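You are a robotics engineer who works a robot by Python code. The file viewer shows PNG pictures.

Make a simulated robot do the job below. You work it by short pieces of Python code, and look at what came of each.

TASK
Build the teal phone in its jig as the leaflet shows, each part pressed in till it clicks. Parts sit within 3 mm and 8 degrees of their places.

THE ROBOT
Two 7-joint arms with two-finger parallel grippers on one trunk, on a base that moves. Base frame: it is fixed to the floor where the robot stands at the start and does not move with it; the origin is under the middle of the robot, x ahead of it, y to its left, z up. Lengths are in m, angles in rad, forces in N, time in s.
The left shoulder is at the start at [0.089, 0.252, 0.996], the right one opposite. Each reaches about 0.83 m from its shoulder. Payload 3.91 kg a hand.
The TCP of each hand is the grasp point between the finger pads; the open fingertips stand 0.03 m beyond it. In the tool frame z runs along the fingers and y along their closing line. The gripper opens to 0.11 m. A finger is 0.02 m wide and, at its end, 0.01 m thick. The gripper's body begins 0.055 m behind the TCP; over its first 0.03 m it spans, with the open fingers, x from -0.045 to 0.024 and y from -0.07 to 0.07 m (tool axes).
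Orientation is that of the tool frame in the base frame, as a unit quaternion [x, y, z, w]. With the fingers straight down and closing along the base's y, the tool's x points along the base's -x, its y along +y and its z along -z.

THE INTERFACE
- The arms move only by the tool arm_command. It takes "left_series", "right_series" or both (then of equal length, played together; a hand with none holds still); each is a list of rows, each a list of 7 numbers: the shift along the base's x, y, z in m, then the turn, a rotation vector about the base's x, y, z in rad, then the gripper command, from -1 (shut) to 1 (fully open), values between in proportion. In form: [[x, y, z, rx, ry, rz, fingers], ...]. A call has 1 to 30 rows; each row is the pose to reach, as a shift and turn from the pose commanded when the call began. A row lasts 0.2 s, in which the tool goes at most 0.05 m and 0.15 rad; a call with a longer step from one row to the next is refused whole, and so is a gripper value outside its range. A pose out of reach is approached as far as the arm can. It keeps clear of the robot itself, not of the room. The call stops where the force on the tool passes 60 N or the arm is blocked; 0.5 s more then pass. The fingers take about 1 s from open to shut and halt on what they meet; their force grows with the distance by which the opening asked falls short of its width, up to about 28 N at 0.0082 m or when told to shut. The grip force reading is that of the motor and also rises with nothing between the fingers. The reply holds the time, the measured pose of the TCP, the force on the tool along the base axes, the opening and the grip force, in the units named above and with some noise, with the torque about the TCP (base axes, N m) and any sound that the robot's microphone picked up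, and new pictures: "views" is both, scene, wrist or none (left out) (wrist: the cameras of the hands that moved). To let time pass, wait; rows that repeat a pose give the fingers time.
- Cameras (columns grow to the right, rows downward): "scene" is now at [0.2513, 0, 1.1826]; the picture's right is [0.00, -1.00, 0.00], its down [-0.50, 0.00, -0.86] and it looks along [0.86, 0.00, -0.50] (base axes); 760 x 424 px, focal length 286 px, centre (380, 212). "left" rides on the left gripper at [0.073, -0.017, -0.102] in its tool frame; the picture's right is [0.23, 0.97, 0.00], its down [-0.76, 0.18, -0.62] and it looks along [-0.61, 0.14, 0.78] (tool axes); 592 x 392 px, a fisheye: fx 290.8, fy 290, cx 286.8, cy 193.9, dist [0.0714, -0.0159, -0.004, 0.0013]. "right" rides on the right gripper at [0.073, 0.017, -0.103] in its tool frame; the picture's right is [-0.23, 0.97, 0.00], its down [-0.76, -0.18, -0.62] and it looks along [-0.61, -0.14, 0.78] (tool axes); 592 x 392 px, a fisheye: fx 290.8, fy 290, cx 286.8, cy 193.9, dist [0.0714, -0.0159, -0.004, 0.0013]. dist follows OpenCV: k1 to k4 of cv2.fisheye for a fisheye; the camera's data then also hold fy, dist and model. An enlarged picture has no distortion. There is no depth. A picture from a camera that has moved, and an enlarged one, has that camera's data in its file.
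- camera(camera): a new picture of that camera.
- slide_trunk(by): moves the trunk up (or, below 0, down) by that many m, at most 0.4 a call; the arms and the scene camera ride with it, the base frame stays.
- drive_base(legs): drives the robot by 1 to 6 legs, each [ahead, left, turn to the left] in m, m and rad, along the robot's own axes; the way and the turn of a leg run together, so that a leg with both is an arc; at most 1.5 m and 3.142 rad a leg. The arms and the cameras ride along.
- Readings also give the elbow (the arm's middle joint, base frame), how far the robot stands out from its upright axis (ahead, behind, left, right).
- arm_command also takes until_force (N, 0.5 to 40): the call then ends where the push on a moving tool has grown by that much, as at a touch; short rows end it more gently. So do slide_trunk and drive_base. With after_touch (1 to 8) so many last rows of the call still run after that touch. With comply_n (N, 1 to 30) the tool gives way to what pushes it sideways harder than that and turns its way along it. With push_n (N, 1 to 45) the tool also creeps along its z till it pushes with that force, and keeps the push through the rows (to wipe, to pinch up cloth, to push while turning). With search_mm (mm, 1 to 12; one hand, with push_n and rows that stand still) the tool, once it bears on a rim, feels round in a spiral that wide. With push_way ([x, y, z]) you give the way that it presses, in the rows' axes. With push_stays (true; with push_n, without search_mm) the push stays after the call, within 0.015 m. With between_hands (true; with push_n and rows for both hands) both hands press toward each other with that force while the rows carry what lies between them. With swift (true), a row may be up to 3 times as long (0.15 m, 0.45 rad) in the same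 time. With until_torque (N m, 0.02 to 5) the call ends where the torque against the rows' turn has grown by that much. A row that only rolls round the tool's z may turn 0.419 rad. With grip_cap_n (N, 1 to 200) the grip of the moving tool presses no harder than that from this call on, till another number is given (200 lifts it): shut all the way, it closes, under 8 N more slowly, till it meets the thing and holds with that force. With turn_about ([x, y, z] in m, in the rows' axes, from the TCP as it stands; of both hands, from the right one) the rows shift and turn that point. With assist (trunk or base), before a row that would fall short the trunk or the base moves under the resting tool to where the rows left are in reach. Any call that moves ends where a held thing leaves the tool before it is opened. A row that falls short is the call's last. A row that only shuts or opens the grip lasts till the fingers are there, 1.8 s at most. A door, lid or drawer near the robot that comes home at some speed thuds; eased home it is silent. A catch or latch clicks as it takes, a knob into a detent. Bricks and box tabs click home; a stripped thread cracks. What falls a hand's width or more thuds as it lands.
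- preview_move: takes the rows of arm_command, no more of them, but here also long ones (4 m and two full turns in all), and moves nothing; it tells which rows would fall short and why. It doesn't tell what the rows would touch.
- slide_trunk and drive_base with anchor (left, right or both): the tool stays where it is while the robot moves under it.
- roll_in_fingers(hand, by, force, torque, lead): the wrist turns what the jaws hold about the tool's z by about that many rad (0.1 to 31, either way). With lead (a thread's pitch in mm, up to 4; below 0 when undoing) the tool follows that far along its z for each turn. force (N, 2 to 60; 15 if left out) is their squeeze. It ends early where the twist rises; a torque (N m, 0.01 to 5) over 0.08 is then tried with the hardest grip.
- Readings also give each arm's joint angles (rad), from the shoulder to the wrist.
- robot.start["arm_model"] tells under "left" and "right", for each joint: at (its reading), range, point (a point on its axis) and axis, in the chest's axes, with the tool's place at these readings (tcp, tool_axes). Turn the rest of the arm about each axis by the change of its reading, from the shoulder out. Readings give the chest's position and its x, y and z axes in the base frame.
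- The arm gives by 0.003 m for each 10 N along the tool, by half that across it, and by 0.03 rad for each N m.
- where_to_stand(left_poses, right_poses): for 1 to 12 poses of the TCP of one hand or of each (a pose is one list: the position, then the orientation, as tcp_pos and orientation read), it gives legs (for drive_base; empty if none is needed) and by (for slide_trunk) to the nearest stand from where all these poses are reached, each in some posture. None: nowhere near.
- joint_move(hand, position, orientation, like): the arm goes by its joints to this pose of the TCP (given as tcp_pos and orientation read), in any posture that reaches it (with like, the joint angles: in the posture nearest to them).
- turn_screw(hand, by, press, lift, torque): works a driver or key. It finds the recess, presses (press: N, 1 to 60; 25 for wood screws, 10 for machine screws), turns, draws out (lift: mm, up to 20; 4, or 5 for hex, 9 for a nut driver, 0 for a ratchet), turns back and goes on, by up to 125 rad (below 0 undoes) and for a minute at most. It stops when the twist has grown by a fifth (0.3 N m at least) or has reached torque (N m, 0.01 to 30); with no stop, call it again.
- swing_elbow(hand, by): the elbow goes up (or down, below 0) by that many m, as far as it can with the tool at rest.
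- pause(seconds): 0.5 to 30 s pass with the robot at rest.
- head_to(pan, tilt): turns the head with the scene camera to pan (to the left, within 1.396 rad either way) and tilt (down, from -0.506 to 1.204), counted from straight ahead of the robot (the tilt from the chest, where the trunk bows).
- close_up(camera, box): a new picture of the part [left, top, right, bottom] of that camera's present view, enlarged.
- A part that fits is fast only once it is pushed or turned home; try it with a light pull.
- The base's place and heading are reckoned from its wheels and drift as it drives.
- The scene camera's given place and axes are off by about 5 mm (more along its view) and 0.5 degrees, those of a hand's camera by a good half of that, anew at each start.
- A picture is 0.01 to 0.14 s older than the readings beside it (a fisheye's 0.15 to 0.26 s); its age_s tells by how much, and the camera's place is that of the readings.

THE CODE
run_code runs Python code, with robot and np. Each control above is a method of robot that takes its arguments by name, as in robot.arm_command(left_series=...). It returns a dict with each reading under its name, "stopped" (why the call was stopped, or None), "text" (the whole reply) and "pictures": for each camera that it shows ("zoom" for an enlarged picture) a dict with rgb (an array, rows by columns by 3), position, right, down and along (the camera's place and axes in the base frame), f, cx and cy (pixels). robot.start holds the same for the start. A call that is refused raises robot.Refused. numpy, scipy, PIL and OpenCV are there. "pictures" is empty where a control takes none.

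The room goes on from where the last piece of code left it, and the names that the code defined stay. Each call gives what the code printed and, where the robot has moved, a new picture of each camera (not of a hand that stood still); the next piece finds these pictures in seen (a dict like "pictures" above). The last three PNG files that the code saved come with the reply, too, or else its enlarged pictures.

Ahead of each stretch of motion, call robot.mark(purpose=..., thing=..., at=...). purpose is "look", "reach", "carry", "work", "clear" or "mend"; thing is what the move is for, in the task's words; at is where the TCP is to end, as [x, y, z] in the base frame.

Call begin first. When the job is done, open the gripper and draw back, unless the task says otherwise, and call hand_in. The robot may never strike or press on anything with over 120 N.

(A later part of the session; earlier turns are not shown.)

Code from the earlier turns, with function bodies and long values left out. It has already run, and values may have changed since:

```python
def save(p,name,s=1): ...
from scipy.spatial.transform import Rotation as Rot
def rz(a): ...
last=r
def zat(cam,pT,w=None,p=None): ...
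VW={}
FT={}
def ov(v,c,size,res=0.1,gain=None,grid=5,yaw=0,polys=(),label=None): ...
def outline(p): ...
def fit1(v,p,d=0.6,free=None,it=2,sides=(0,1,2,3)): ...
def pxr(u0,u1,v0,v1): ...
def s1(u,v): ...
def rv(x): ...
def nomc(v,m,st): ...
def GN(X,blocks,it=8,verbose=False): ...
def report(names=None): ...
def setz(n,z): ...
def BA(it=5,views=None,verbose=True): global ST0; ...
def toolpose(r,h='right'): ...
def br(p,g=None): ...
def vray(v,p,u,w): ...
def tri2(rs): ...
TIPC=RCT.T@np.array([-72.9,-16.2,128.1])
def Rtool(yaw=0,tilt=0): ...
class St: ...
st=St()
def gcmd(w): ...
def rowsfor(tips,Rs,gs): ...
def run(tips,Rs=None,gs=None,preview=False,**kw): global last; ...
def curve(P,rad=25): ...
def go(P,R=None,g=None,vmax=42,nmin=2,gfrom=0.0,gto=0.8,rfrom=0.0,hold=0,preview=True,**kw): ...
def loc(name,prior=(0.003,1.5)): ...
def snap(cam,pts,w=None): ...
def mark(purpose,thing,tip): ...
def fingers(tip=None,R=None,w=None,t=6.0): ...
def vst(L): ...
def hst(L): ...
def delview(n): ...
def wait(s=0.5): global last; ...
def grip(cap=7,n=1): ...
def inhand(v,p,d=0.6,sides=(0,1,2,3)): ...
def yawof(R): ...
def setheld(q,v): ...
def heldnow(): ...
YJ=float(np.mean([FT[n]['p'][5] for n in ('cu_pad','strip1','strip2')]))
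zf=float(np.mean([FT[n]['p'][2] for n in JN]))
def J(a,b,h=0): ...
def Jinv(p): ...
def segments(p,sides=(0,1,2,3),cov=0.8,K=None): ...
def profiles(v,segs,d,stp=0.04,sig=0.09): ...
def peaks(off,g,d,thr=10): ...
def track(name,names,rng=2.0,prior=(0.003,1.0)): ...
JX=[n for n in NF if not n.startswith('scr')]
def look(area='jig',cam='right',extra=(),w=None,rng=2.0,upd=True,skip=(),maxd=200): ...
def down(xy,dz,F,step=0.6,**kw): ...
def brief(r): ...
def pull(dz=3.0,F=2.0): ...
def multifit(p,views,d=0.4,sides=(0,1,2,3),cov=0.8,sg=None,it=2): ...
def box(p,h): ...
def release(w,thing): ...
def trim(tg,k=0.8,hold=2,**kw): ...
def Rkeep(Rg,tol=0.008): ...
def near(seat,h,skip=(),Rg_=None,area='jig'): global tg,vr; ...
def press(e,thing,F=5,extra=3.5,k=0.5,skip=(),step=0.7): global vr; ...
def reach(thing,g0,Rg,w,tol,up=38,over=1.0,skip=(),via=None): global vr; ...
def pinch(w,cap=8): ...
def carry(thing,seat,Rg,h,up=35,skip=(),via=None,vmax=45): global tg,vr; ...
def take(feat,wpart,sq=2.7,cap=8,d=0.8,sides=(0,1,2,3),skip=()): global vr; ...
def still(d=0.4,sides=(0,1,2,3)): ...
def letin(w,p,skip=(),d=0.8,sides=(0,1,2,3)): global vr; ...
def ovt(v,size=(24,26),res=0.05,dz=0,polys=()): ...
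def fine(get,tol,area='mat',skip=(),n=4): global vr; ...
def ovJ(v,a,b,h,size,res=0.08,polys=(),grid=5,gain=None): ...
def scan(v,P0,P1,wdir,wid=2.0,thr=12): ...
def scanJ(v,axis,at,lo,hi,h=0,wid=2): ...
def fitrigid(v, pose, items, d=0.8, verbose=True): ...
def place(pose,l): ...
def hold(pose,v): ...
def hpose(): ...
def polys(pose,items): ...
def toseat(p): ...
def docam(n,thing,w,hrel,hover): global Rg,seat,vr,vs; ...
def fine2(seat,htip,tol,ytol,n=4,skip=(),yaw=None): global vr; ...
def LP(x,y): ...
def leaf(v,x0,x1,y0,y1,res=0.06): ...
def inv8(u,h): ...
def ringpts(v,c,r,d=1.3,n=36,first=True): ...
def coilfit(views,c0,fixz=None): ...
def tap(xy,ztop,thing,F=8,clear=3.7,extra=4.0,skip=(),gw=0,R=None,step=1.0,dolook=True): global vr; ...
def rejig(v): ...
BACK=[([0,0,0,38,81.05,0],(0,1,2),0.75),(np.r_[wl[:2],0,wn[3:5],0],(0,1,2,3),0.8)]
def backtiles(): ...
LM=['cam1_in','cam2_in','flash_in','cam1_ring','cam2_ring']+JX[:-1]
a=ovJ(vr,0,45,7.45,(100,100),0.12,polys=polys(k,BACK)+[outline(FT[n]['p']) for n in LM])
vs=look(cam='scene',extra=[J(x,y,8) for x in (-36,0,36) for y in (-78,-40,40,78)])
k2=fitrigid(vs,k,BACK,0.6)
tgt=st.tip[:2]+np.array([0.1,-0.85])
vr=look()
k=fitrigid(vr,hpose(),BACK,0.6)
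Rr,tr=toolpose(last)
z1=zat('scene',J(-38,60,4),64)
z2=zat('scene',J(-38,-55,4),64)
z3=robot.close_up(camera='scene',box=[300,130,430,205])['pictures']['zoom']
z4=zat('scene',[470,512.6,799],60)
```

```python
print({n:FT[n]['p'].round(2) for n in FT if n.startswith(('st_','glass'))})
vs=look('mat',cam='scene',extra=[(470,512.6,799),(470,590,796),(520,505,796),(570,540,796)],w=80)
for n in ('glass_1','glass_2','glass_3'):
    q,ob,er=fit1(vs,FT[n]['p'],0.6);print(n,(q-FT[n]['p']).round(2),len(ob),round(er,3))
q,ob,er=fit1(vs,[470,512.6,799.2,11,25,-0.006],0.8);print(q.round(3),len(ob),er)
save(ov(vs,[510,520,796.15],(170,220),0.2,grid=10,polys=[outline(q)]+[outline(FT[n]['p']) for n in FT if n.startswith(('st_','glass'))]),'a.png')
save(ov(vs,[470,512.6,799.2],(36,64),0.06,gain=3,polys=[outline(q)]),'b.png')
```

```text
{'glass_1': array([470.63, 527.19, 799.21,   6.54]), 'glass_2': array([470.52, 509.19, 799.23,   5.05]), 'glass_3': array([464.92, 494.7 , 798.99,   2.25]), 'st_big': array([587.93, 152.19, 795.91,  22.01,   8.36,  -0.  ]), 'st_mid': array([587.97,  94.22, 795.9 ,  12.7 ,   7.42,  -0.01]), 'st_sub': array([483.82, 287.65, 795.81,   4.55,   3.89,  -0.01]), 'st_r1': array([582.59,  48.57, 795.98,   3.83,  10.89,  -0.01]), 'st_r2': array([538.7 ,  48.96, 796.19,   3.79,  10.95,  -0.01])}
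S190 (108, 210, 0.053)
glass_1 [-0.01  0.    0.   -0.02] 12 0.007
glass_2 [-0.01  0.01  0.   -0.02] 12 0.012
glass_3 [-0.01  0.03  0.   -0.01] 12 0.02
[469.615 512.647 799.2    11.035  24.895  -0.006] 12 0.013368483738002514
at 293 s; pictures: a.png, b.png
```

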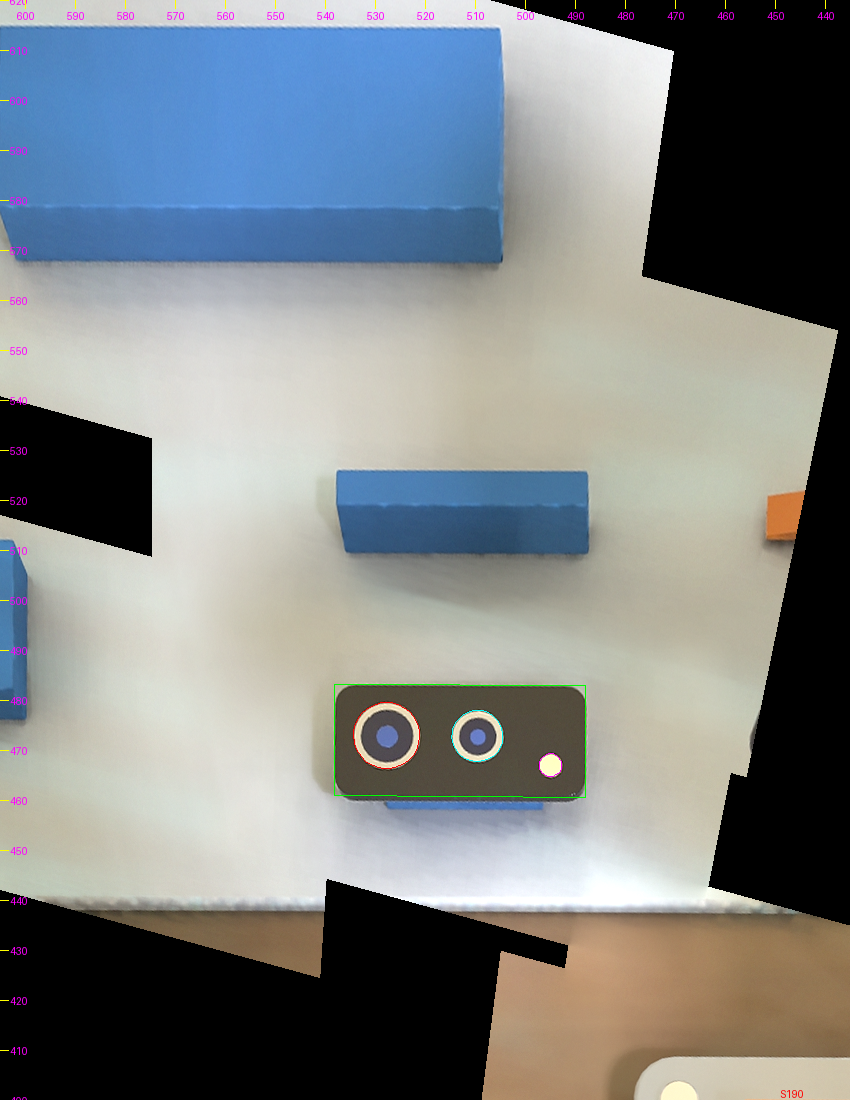

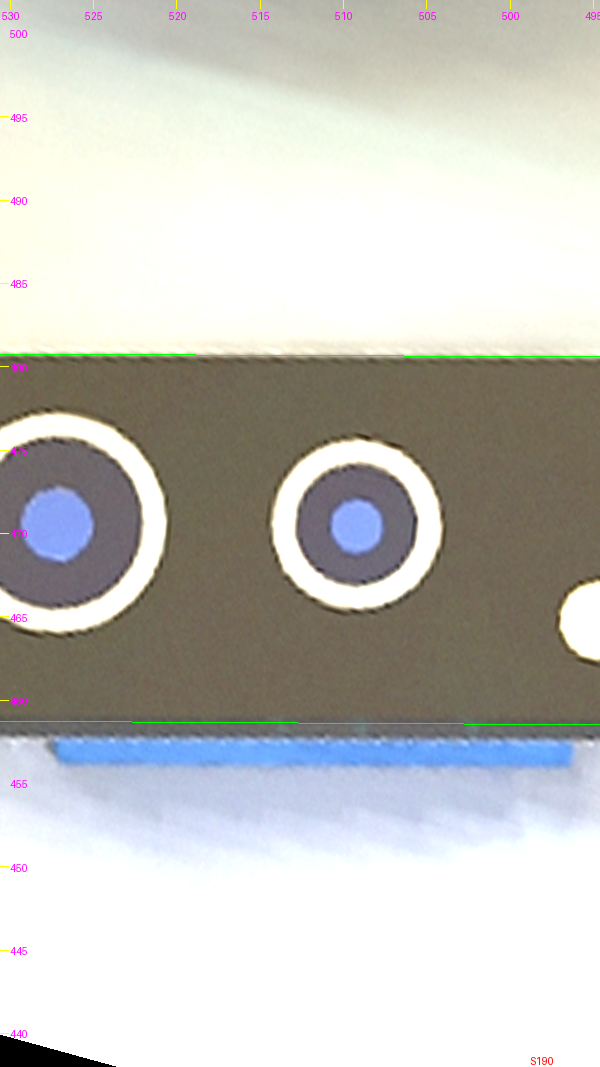

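```python
q,ob,er=fit1(vs,[469.9,512.65,798.9,11,25,-0.006],0.6);print(q.round(3),len(ob),er)
FT['glass_o']=dict(p=q,ref=vs,cov=0.7)
s1,ob,er=fit1(vs,[522.5,512.6,796.15,3.4,25.1,-0.006],0.8);print(s1.round(3),len(ob),er)
FT['st_flex']=dict(p=s1,ref=vs,sides=(0,2,3))
GL=[(np.r_[0,0,0,q[3],q[4],0],(0,1,2,3),0.7)]+[(np.r_[rz(-q[5])@(FT[n]['p'][:3]-q[:3]),FT[n]['p'][3]],(0,),0.8) for n in ('glass_1','glass_2','glass_3')]
print(GL)
# tool attitude: blend of reading and sight
Rr,tr=toolpose(last);st.R=rv(0.3*Rot.from_matrix(st.R@Rr.T).as_rotvec())@Rr
Rg=Rtool(-np.pi/2+q[5]);g0=np.r_[q[:2],797.3]
mark('clear','back cover',st.tip)
run([st.tip]*2,gs=[86,86])
reach('camera glass',g0,Rg,33,None,up=34,over=1.0)
save(hst([ovt(vr,(70,50),0.08,dz=0,polys=[outline(FT[n]['p']) for n in ('glass_o','glass_1','glass_2','glass_3')])]),'a.png')
print('to go',(g0-st.tip).round(2),(Rot.from_matrix(st.R@Rg.T).as_rotvec()*1000).round(1))
```

```text
[469.825 512.673 798.9    11.044  24.916  -0.006] 12 0.013363902297527631
[522.358 512.551 796.15    3.52   25.221  -0.005] 12 0.02467640759274537
[(array([ 0.    ,  0.    ,  0.    , 11.0444, 24.9156,  0.    ]), (0, 1, 2, 3), 0.7), (array([ 0.7167, 14.5262,  0.3124,  6.5431]), (0,), 0.8), (array([ 0.7151, -3.4818,  0.334 ,  5.0501]), (0,), 0.8), (array([ -4.8026, -18.0059,   0.0918,   2.2484]), (0,), 0.8)]
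t 293.1 tipread [350.8 367.5 804.2] F [-0.3 -0.5 -0.1] mean [0.4 0.  0.4] Tq [-0.01  0.04 -0.02] w 86.2 gf 0.0 {}
t 296.6 tipread [471.5 510.  796.2] F [-0.4  0.7  0.2] mean [-0.1  0.1 -0.2] Tq [ 0.03 -0.01 -0.01] w 38.6 gf 0.1 {}
R191 (58, 156, 0.052) tip [470.81 510.88 797.61] -exp [ 0.99 -1.79 -0.69] rot [ 1.7  4.  -4.5] -read [-0.6  0.8  1.4]
to go [-0.99  1.79 -0.31] [ 1.7  4.  -4.5]
at 297 s; pictures: scene, right, a.png
```

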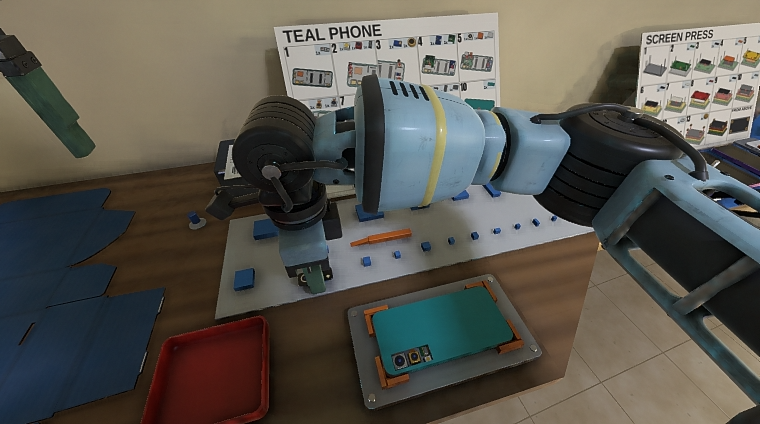

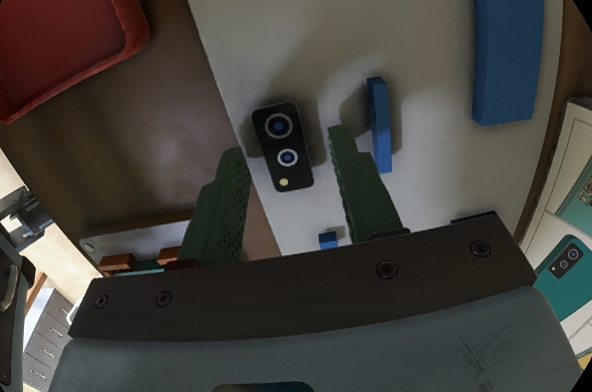

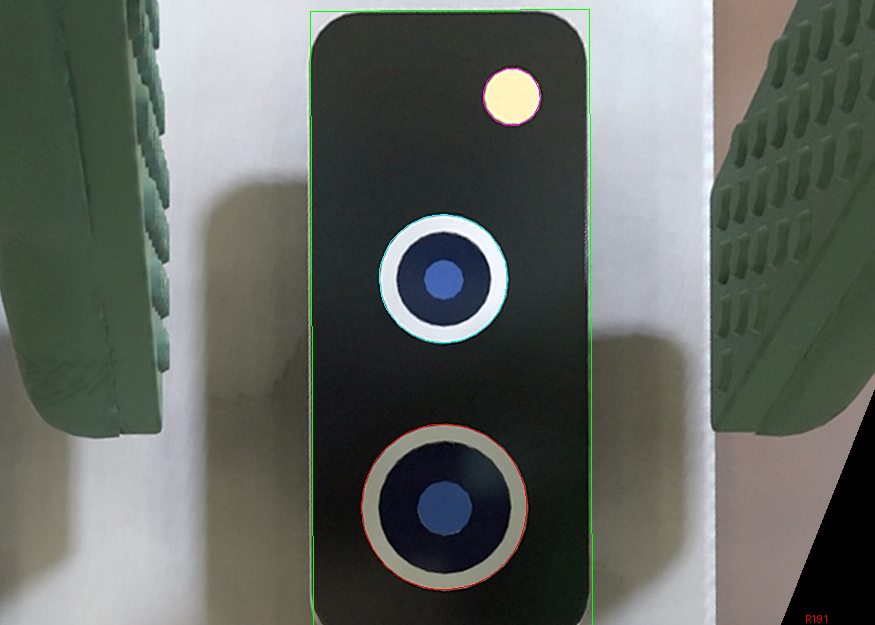

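```python
vr=look('mat')
a=ovt(vr,(70,50),0.08,dz=0,polys=[outline(FT[n]['p']) for n in ('glass_o','glass_1','glass_2','glass_3')])
print('to go',(g0-st.tip).round(2),(Rot.from_matrix(st.R@Rg.T).as_rotvec()*1000).round(1))
save(a,'a.png')
z=zat('scene',[462,512,798],50);save(z['rgb'],'b.png')
vs=look(cam='scene',extra=[J(x,y,7) for x in (-36,0,36) for y in (-78,-40,0,40,78)])
kb=fitrigid(vs,np.r_[J(0,0,7.45),YJ],BACK,0.6);print(Jinv(kb[:3]).round(2),kb[3]-YJ)
save(ovJ(vs,0,0,7.45,(190,110),0.16,polys=polys(kb,BACK)+[outline(FT[n]['p']) for n in LM]),'c.png')
```

```text
R192 (56, 156, 0.045) tip [470.82 510.87 797.62] -exp [ 0.01 -0.01  0.02] rot [-0.5 -0.3  0. ] -read [-0.6  0.8  1.4]
to go [-1.    1.8  -0.32] [ 1.2  3.6 -4.4]
S193 (98, 124, 0.048)
pose [349.456 368.338 807.468  -0.004] change [ 0.156 -0.062  0.     0.002] inliers 40 / 41
[ 0.16 -0.06  7.45] 0.002153176070677526
at 297 s; pictures: a.png, b.png, c.png
```

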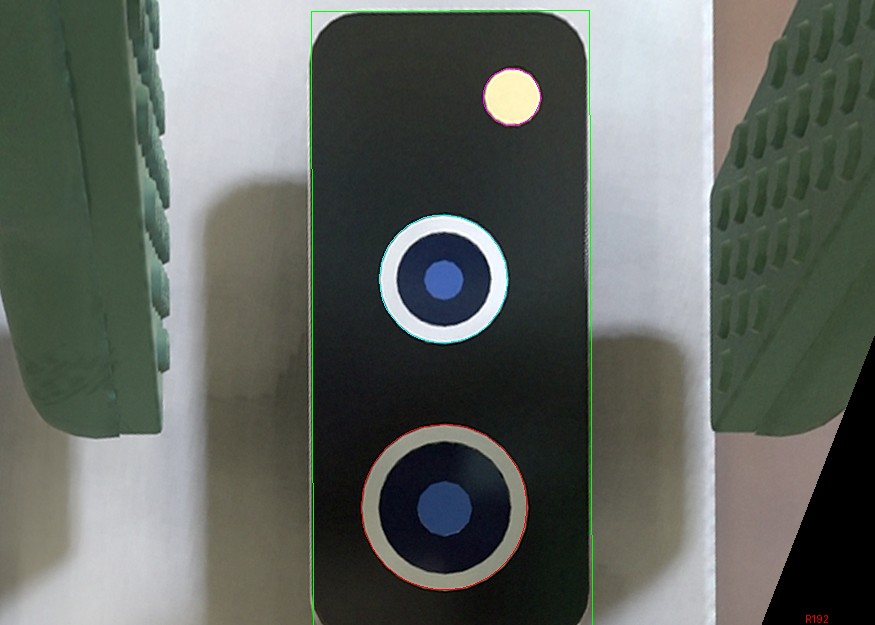

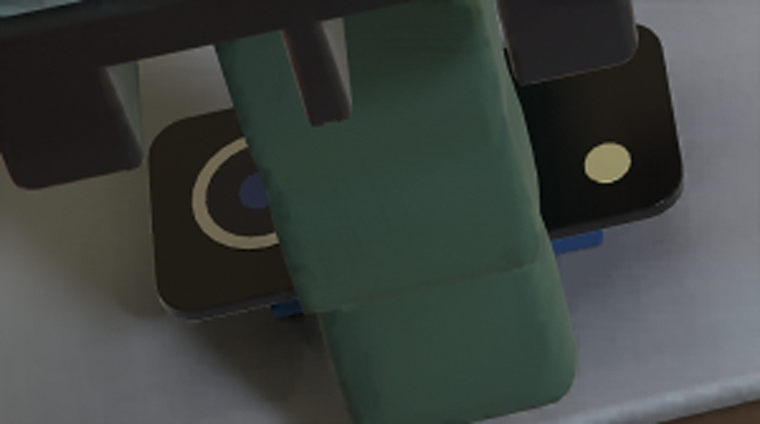

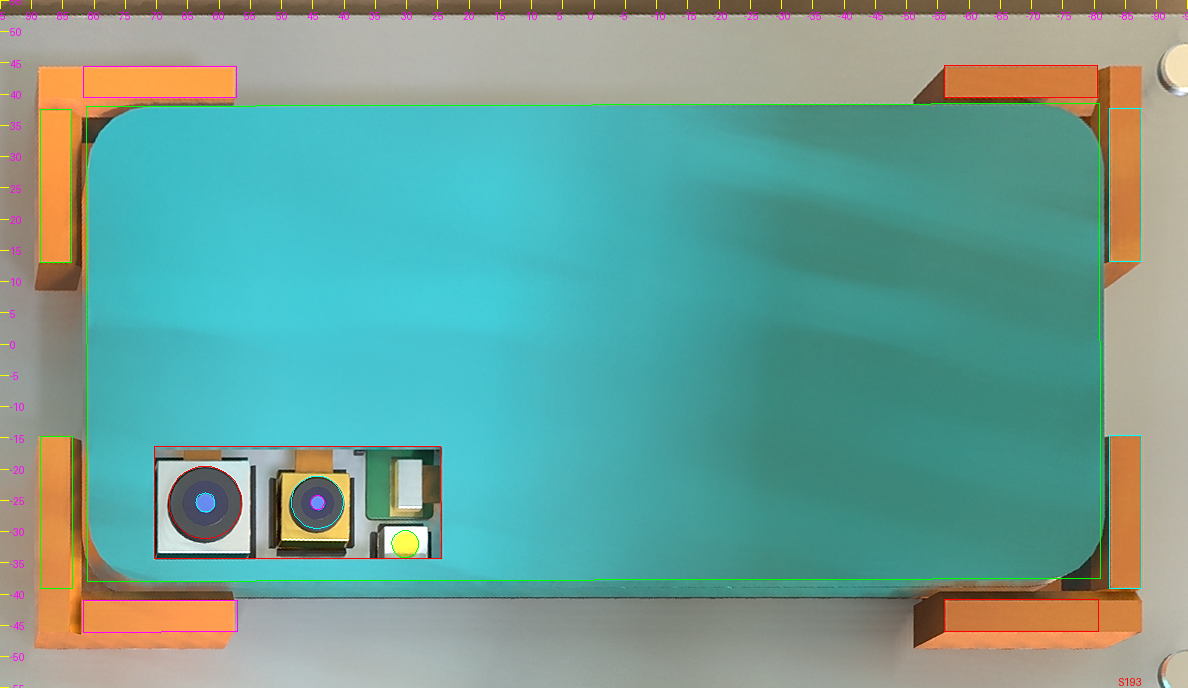

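```python
FT['win_in']=dict(p=place(kb,BACK[1][0]),ref=vs,jig=True,sides=(0,1,2,3),cov=0.8,gone=False)
FT['back_in']=dict(p=place(kb,BACK[0][0]),ref=vs,jig=True,sides=(0,1,2),cov=0.75,gone=False)
VW[vs]['keep']=True
JS=[n for n in FT if FT[n].get('jig')]
run([g0]*3,Rs=[Rg]*3,gs=[27]*3)
vr=look('mat',skip=JS)
print('to go',(g0-st.tip).round(2),(Rot.from_matrix(st.R@Rg.T).as_rotvec()*1000).round(1))
save(ovt(vr,(70,56),0.08,dz=0,polys=[outline(FT[n]['p']) for n in ('glass_o','glass_1','glass_2','glass_3')]),'a.png')
```

```text
t 297.3 tipread [470.7 513.4 795.6] F [-0.2  0.4 -0.4] mean [ 0.2 -0.2  0.2] Tq [-0.02 -0.01  0.  ] w 27.5 gf 0.0 {}
R194 (45, 64, 0.058) tip [470.61 513.44 796.3 ] -exp [ 0.78  0.77 -1.  ] rot [-1.7 -1.1  2.5] -read [-0.1 -0.   0.7]
to go [-0.78 -0.77  1.  ] [-1.7 -1.1  2.5]
at 297 s; pictures: scene, right, a.png
```

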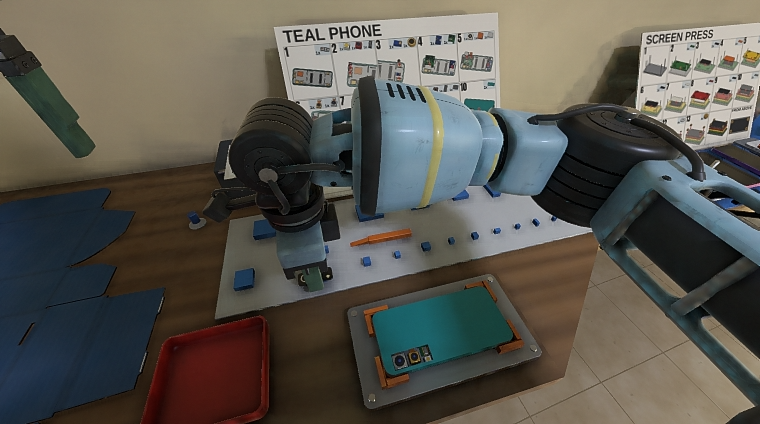

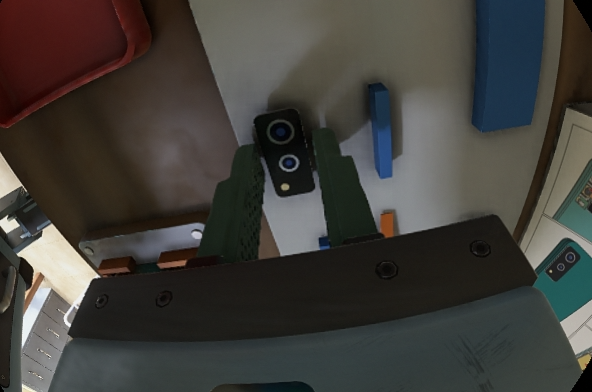

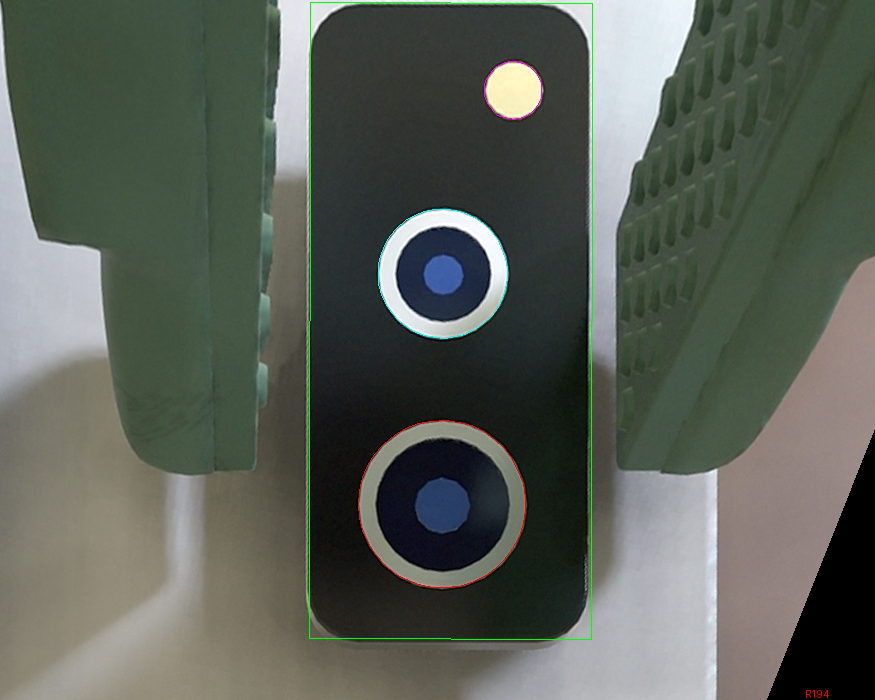

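```python
t_=st.tip+np.array([-0.8,-0.3,1.0])
run([t_]*3,Rs=[Rg]*3,gs=[24]*3)
vr=look('mat',skip=JS);e=g0-st.tip
print('to go',e.round(2),(Rot.from_matrix(st.R@Rg.T).as_rotvec()*1000).round(1))
GN=('glass_o','glass_1','glass_2','glass_3')
kg=np.r_[FT['glass_o']['p'][:3],FT['glass_o']['p'][5]]
if -0.7<e[2]<0.7 and abs(e[0])<1.0:
    pinch(19.3,8)
    vr=look('mat',skip=JS+list(GN)[:1])
    kg=fitrigid(vr,kg,GL,0.8);hold(kg,vr)
save(ovt(vr,(70,56),0.08,dz=0,polys=polys(kg,GL)),'a.png')
```

```text
t 298.0 tipread [469.8 512.3 796.4] F [-0.1  0.3  0.3] mean [ 0.1 -0.1 -0.4] Tq [-0.    0.01  0.01] w 24.5 gf 0.0 {}
R195 (41, 64, 0.048) tip [469.17 512.72 797.44] -exp [-0.64 -0.41  0.13] rot [ 0.2 -1.2  1.1] -read [-0.6  0.4  1. ]
to go [ 0.66 -0.05 -0.14] [ 0.2 -1.2  1.1]
t 298.8 tipread [469.2 512.3 796.4] F [-0.8 -0.2  0.1] mean [0.  0.2 0.1] Tq [-0.03 -0.    0.  ] w 21.8 gf 7.3 {}
R196 (47, 50, 0.053) tip [470.03 512.99 797.72] -exp [0.87 0.27 0.28] rot [ 0.5 -3.7 -3.2] -read [0.8 0.6 1.3]
pose [469.845 512.68  798.9    -0.004] change [0.02  0.007 0.    0.002] inliers 38 / 49
in tool [-0.311 -0.181 -1.184  1.575]
at 299 s; pictures: scene, right, a.png
```

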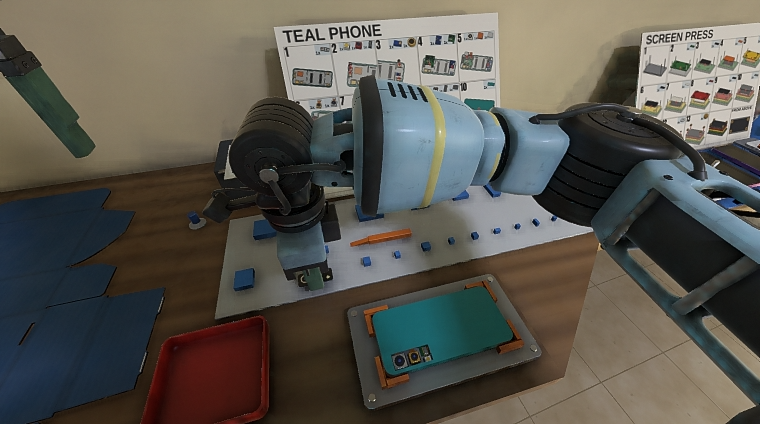

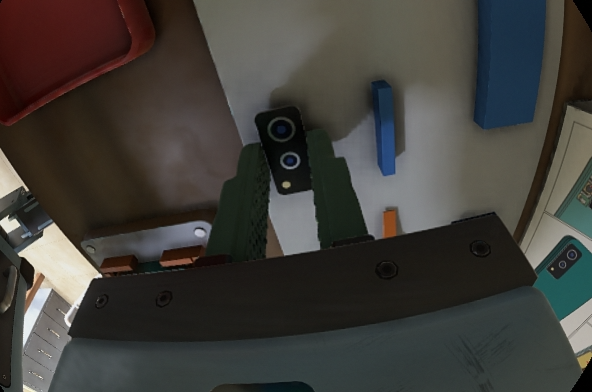

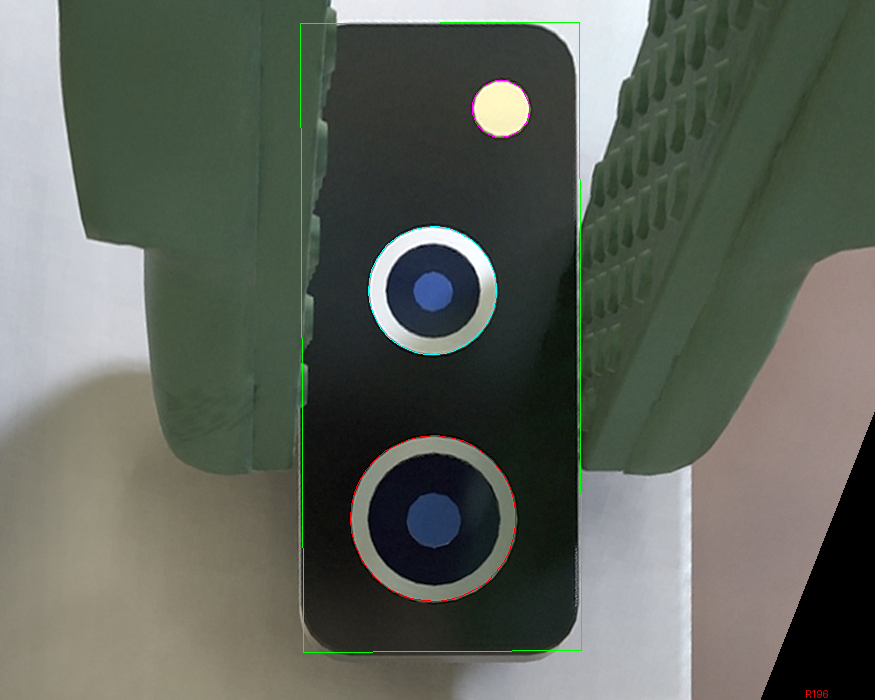

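```python
for n in GN: FT[n]['gone']=True
for n in ('cam1_in','cam2_in','flash_in','cam1_ring','cam2_ring','win_in'): FT[n]['gone']=True
st.tip=np.array([469.3,512.8,797.55]);st.R=rv(np.array([0,2.5,2.5])/1000)@st.R
W_=FT['win_in']['p'];seat=np.r_[W_[:2],zf+8.5];YG=W_[5]
Rg=Rtool(YG-st.h[5])
carry('camera glass',seat,Rg,7.0,up=26)
GC=GL[1:]
def gltiles(): VW[vr]['tiles']+=[zat('right',st.tip+[0,15,1],130),zat('right',st.tip+[0,-15,1],130),zat('right',J(38,30,7.45),160),zat('right',J(0,81,7.45),160),zat('right',J(-38,0,7.45),160)]
gltiles();k=fitrigid(vr,hpose(),GC,0.8);print(Jinv(k[:3]).round(2),k[3]-YG)
LM=JX[:-1]+['back_in','win_in']
save(ovJ(vr,0,35,7.45,(120,110),0.13,polys=polys(k,GL)+[outline(FT[n]['p']) for n in LM]),'a.png')
```

```text
t 301.9 tipread [324.9 417.  814.5] F [ 0.3 -0.3  0.7] mean [-0.2  0.3 -0.3] Tq [-0.01 -0.    0.  ] w 21.8 gf 7.6 {}
R197 (53, 92, 0.049) tip [324.43 415.71 814.98] -exp [ 0.13 -0.45  0.65] rot [ 1.3  1.2 -1.9] -read [-0.4 -1.3  0.5]
to go [-0.14  0.45 -7.65]
pose [324.257 415.37  816.164  -0.006] change [ 0.005 -0.031  0.     0.   ] inliers 35 / 36
[-25.32  46.82  16.15] -0.0017731851967005708
at 302 s; pictures: scene, right, a.png
```

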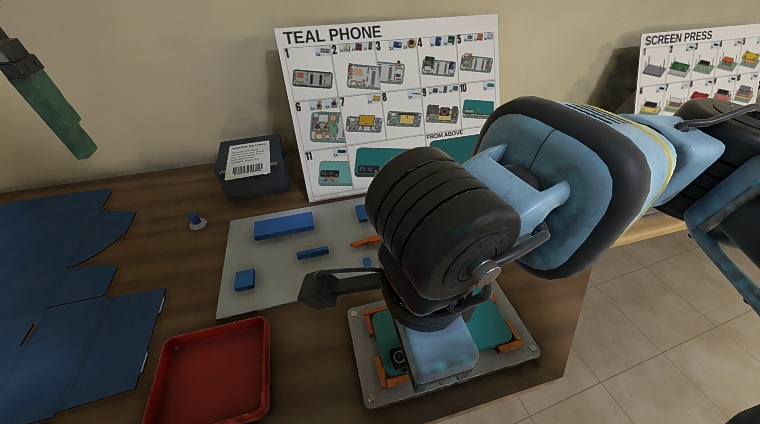

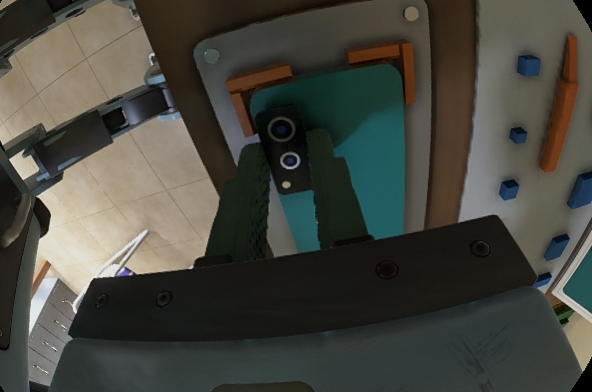

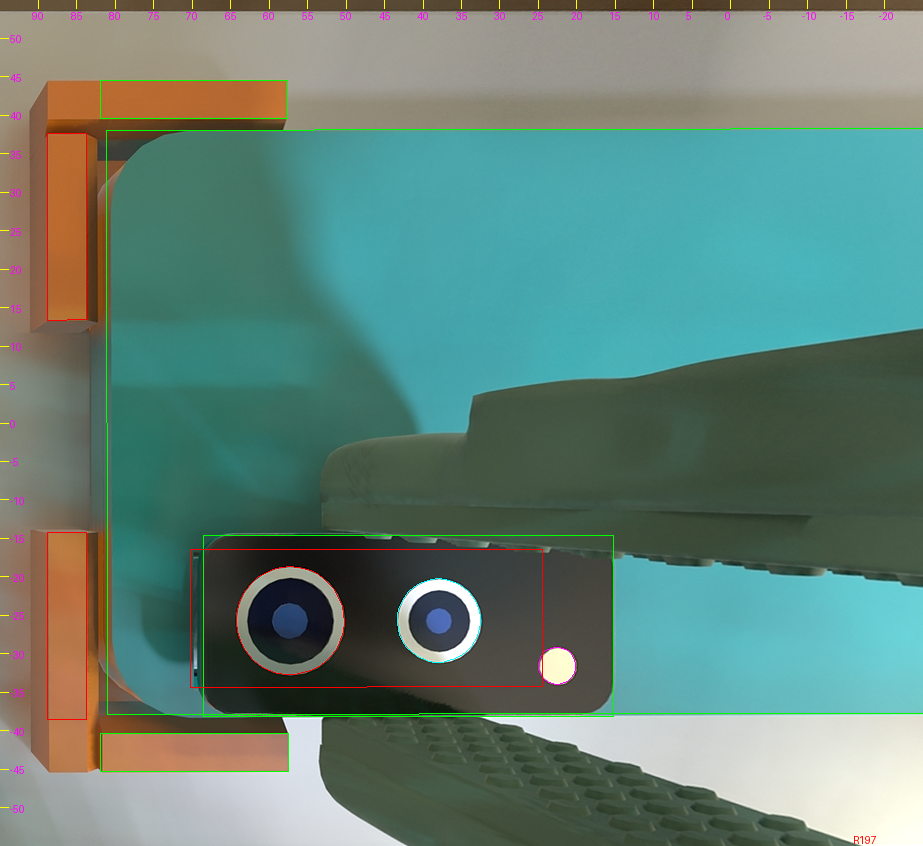

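```python
JB=JX[:-1]
print(track(vs,['cam1_in','cam2_in','flash_in','cam1_ring','cam2_ring','win_in','back_in'],0))
P0_=np.r_[np.mean([FT[n]['p'][:3] for n in JB],0),0]
items=[(np.r_[FT[n]['p'][:3]-P0_[:3],FT[n]['p'][3:]],FT[n]['sides'],0.8) for n in JB]
P=fitrigid(vs,P0_,items,0.6)
for n,it in zip(JB,items): FT[n]['p']=place(P,it[0])
def resid(v,n,sides=None,d=0.8):
    V=VW[v];sg=segments(FT[n]['p'],sides or FT[n].get('sides',(0,1,2,3)),FT[n].get('cov',0.8));off,g=profiles(V,sg,d+0.4);o=peaks(off,g,d,6)
    print(v,n,{s:np.round([x for q,x in zip(sg,o) if q[0]==s],2).tolist() for s in sorted(set(q[0] for q in sg))})
print(track(vr,JB+['back_in'],1.0));V=VW[vr];print((V['t']+V['R']@TIPC).round(2))
for n in ('oh11','ov11','oh-11','ov-11','back_in'): resid(vr,n)
resid(vr,'win_in',(1,))
save(ovJ(vr,-28,72,7.45,(40,40),0.05,polys=[outline(FT[n]['p']) for n in LM]),'a.png')
save(ovJ(vs,-28,72,7.45,(40,40),0.05,polys=[outline(FT[n]['p']) for n in LM]),'b.png')
```

```text
(89, 102, 0.041)
pose [349.03  368.707 806.018   0.   ] change [0.051 0.35  0.    0.   ] inliers 62 / 64
(51, 92, 0.046)
[324.47 416.1  814.96]
R197 oh11 {0: [0.0, 0.0, 0.0], 2: [0.0, 0.0, -0.0], 3: [-0.27, -0.28]}
R197 ov11 {1: [0.02, 0.04, 0.06], 2: [-0.02, -0.03], 3: [-0.04, -0.05, -0.07]}
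R197 oh-11 {0: [0.05, 0.02, 0.0], 2: [-0.04, -0.02, 0.01], 3: [-0.13, -0.14]}
R197 ov-11 {0: [0.4, 0.41], 1: [-0.03, -0.02, 0.01], 3: [0.0, -0.01, -0.01]}
R197 back_in {0: [nan, 0.01, -0.0, 0.0, 0.0, 0.0, -0.0, -0.0, -0.01, -0.01], 1: [-0.13, -0.12, -0.12, -0.11, -0.11, -0.1, -0.08, -0.07], 2: [nan, -0.02, -0.01, 0.02, 0.06, 0.09, 0.09, 0.03, -0.04, 0.26]}
R197 win_in {1: [-0.44, -0.45]}
at 302 s; pictures: a.png, b.png
```

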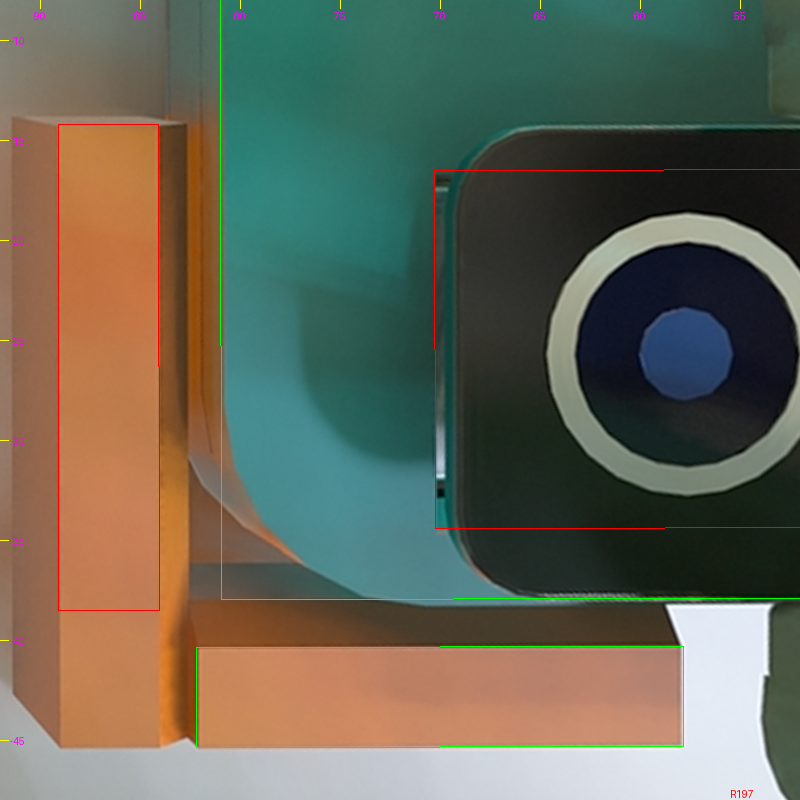

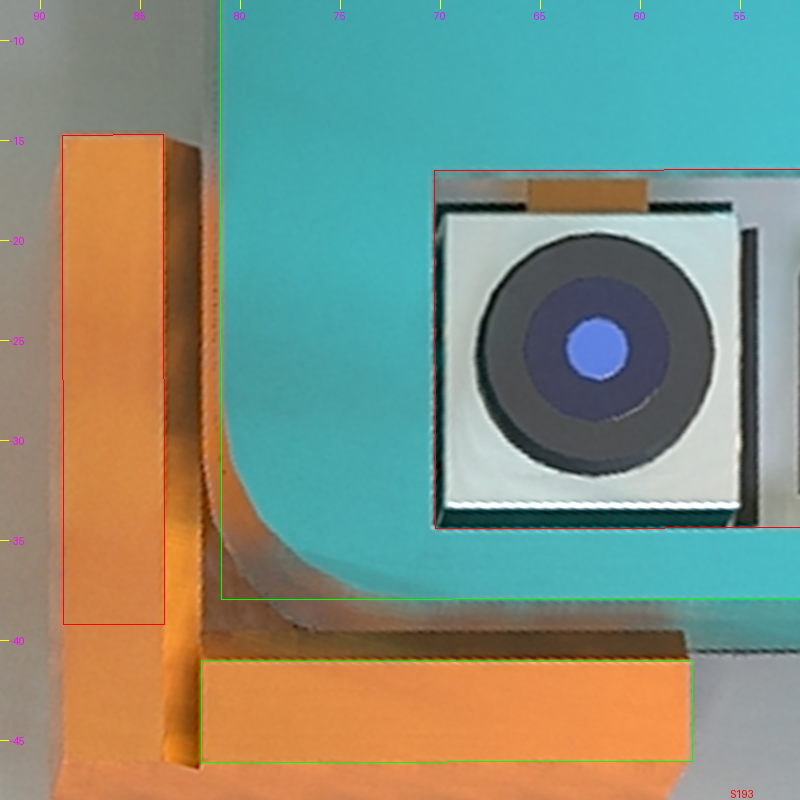

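```python
vr=look();gltiles();k=fitrigid(vr,hpose(),GC,0.8);hold(k,vr);print((seat-k[:3]).round(2))
e=fine2(seat,8.9,[0.5,0.5,0.8],0.012,n=1,yaw=YG)
gltiles();k=fitrigid(vr,hpose(),GC,0.8);print((seat-k[:3]).round(2),k[3]-YG)
for n in ('oh11','ov11','oh-11','ov-11','back_in'): resid(vr,n)
save(ovJ(vr,0,45,7.45,(100,100),0.12,polys=polys(k,GL)+[outline(FT[n]['p']) for n in LM]),'a.png')
```

```text
R198 (52, 92, 0.052) tip [324.46 416.1  814.96] -exp [ 0.03  0.38 -0.02] rot [-0.1  0.2 -0.2] -read [-0.4 -0.9  0.5]
pose [324.285 415.762 816.143  -0.006] change [ 0.003 -0.024  0.    -0.   ] inliers 36 / 36
in tool [-0.335 -0.178 -1.184  1.575]
[-0.17  0.09 -7.62]
t 302.8 tipread [323.9 416.8 808.6] F [ 0.3 -0.6  0.2] mean [ 0.1 -0.6  0. ] Tq [-0.02  0.02  0.01] w 21.8 gf 7.2 {}
R199 (43, 92, 0.063) tip [324.1  417.08 809.25] -exp [-0.19  0.9   0.33] rot [-3.  -1.5 -0.6] -read [0.2 0.3 0.7]
to go [ 0.193 -0.899 -0.333  0.003]
pose [323.918 416.744 810.436  -0.007] change [-0.005 -0.009  0.    -0.   ] inliers 34 / 36
[ 0.2  -0.89 -1.92] -0.0027903249675296175
R199 oh11 {0: [0.01, 0.01, 0.0], 2: [-0.0, 0.01, 0.01], 3: [-0.14, -0.14]}
R199 ov11 {1: [-0.01, -0.0, 0.01], 2: [-0.0, -0.01], 3: [-0.0, -0.01, -0.01]}
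R199 oh-11 {0: [0.02, 0.02, 0.01], 2: [-0.03, -0.02, -0.01], 3: [-0.13, -0.14]}
R199 ov-11 {0: [0.38, 0.4], 1: [-0.04, -0.03, -0.01], 3: [0.02, 0.02, 0.01]}
R199 back_in {0: [nan, nan, -0.02, -0.0, 0.02, 0.03, 0.06, 0.09, 0.13, 0.14], 1: [0.34, 0.32, 0.31, 0.3, 0.29, 0.28, 0.28, 0.26], 2: [nan, nan, 0.16, 0.16, 0.16, 0.16, 0.15, 0.14, 0.26, 0.13]}
at 303 s; pictures: scene, right, a.png
```

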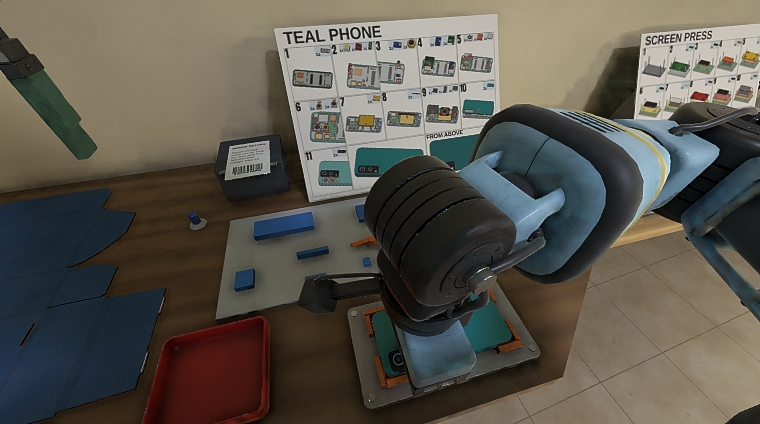

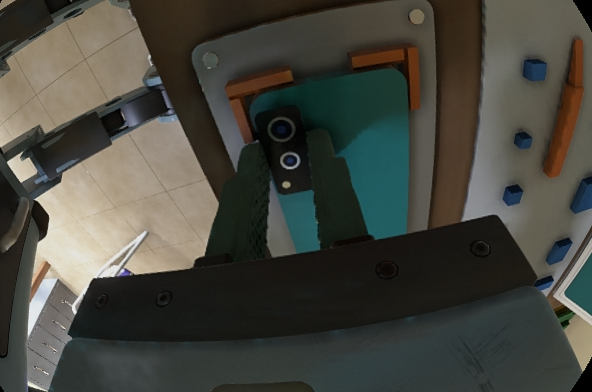

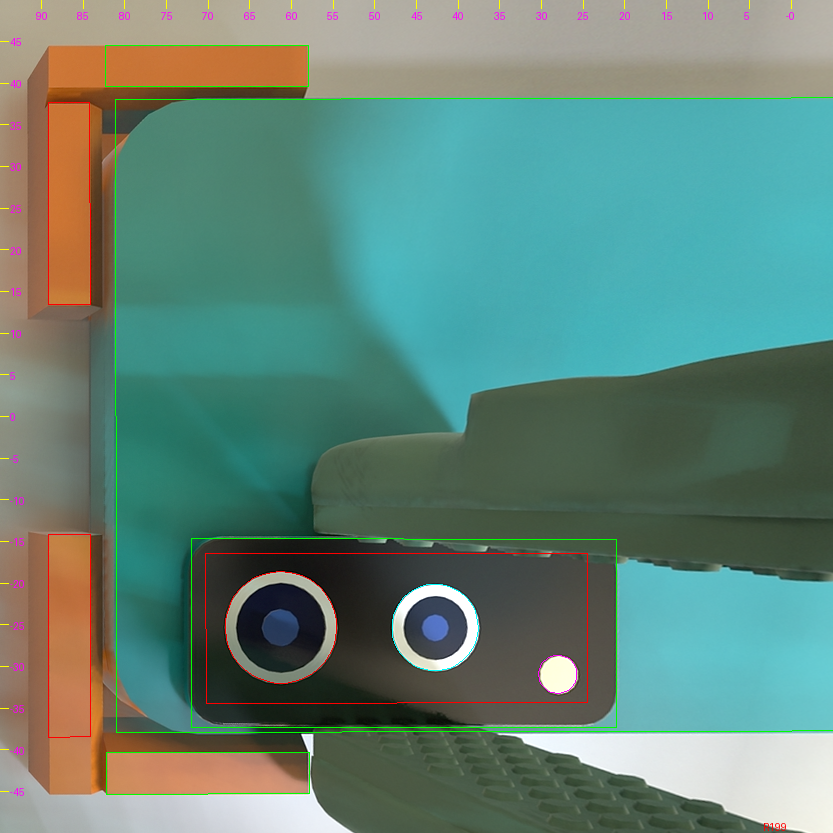

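```python
run([st.tip]*3,gs=[27]*3)
vr=look();gltiles()
for n in ('back_in',): resid(vr,n)
kb2=fitrigid(vr,kb,BACK[:1],0.8);W2=place(kb2,BACK[1][0])
for h in (8.5,9.0,9.5,10.0,10.5):
    k=fitrigid(vr,np.r_[W2[:2],zf+h,YG],GC,1.0,verbose=False);print(h,(k[:2]-W2[:2]).round(2),round(k[3]-W2[5],4))
k=fitrigid(vr,np.r_[W2[:2],zf+9.6,YG],GC,1.0)
save(ovJ(vr,-22,52,7.45,(80,56),0.09,polys=polys(k,GL)+[outline(FT[n]['p']) for n in LM]),'a.png')
z=zat('scene',J(-28,66,8),50);save(z['rgb'],'b.png')
```

```text
t 303.8 tipread [323.8 416.9 808.6] F [ 1.3 -0.2 -0.5] mean [0.2 0.  0.1] Tq [-0.01 -0.01  0.01] w 26.6 gf 0.2 {}
R200 (47, 92, 0.06) tip [324.01 417.16 809.3 ] -exp [-0.1   0.08  0.04] rot [ 1.1 -0.4  0.7] -read [0.2 0.3 0.7]
R200 back_in {0: [nan, nan, -0.02, -0.0, 0.02, 0.04, 0.07, 0.11, 0.14, 0.14], 1: [0.34, 0.33, 0.32, 0.31, 0.3, 0.29, 0.28, 0.27], 2: [nan, nan, 0.1, 0.1, 0.1, 0.11, 0.11, 0.11, 0.11, 0.11]}
pose [349.468 368.644 807.468  -0.006] change [ 0.012  0.306  0.    -0.002] inliers 19 / 24
8.5 [-0.43 -0.32] -0.0256
9.0 [-0.64 -1.31] -0.0007
9.5 [-0.55 -1.08] 0.002
10.0 [-0.5  -0.81] 0.0003
10.5 [-0.43 -0.5 ] 0.0004
pose [323.681 415.192 809.618  -0.005] change [-0.545 -1.02   0.    -0.001] inliers 32 / 36
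at 304 s; pictures: scene, right, a.png, b.png
```

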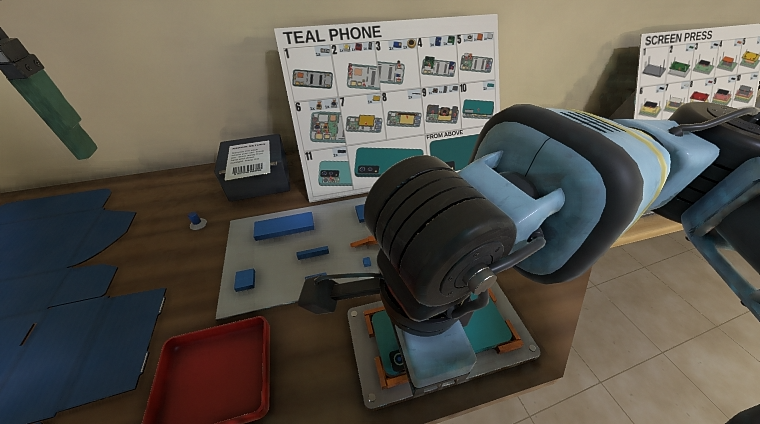

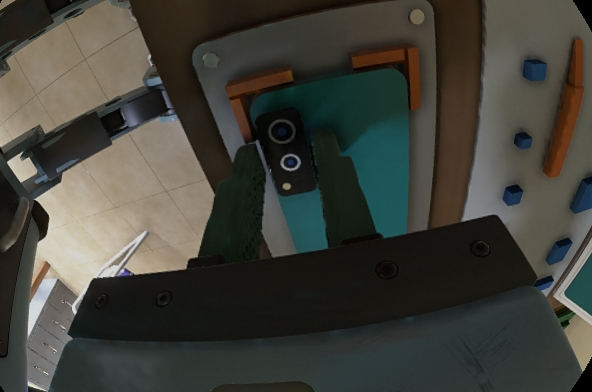

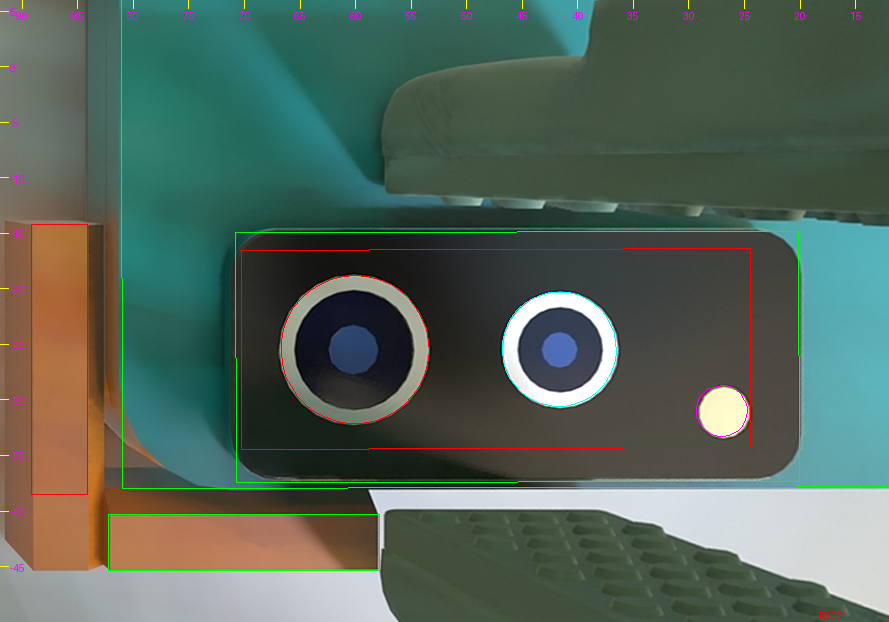

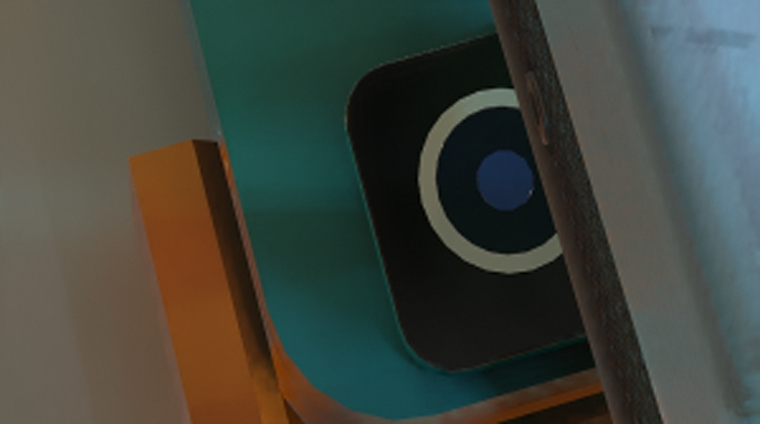

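```python
FT['back_in']['p']=place(kb2,BACK[0][0]);FT['win_in']['p']=W2
vs2=look(cam='scene',extra=[J(-25,62,10)]+[J(x,y,7) for x in (-36,0,36) for y in (-78,-40,78)])
for h in (10.5,11,11.5,12):
    k=fitrigid(vr,np.r_[W2[:2],zf+h,YG],GC,1.0)
p1=multifit([vr,vs2],place(np.r_[W2[:2]+[-0.3,-0.2],zf+11,YG],GC[0][0]),d=0.8)
print(Jinv(p1[:3]).round(2),'nominal',Jinv(place(np.r_[W2[:2],zf+8.5,W2[5]],GC[0][0])[:3]).round(2))
save(hst([ov(v,p1[:3],(30,30),0.06,polys=[outline(p1)]) for v in (vr,vs2)]),'a.png')
```

```text
S201 (65, 92, 0.039)
pose [323.793 415.714 810.518  -0.005] change [-0.433 -0.498  0.    -0.002] inliers 36 / 36
pose [323.857 415.992 811.018  -0.005] change [-0.369 -0.22   0.    -0.002] inliers 36 / 36
pose [323.931 416.294 811.518  -0.006] change [-0.295  0.082  0.    -0.002] inliers 30 / 36
pose [324.013 416.619 812.018  -0.006] change [-0.213  0.407  0.    -0.002] inliers 27 / 36
Traceback (most recent call last):
  File "code135", line 5, in <module>
    p1=multifit([vr,vs2],place(np.r_[W2[:2]+[-0.3,-0.2],zf+11,YG],GC[0][0]),d=0.8)
  File "code40", line 3, in multifit
    p=np.array(p,float);sg=np.array(sg or [2,2,2,1,1,0.05])[:len(p)];p0=p.copy()
ValueError: could not convert string to float: 'R200'
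at 304 s; pictures: 2025_zoom.png, 2026_zoom.png, 2027_zoom.png
```

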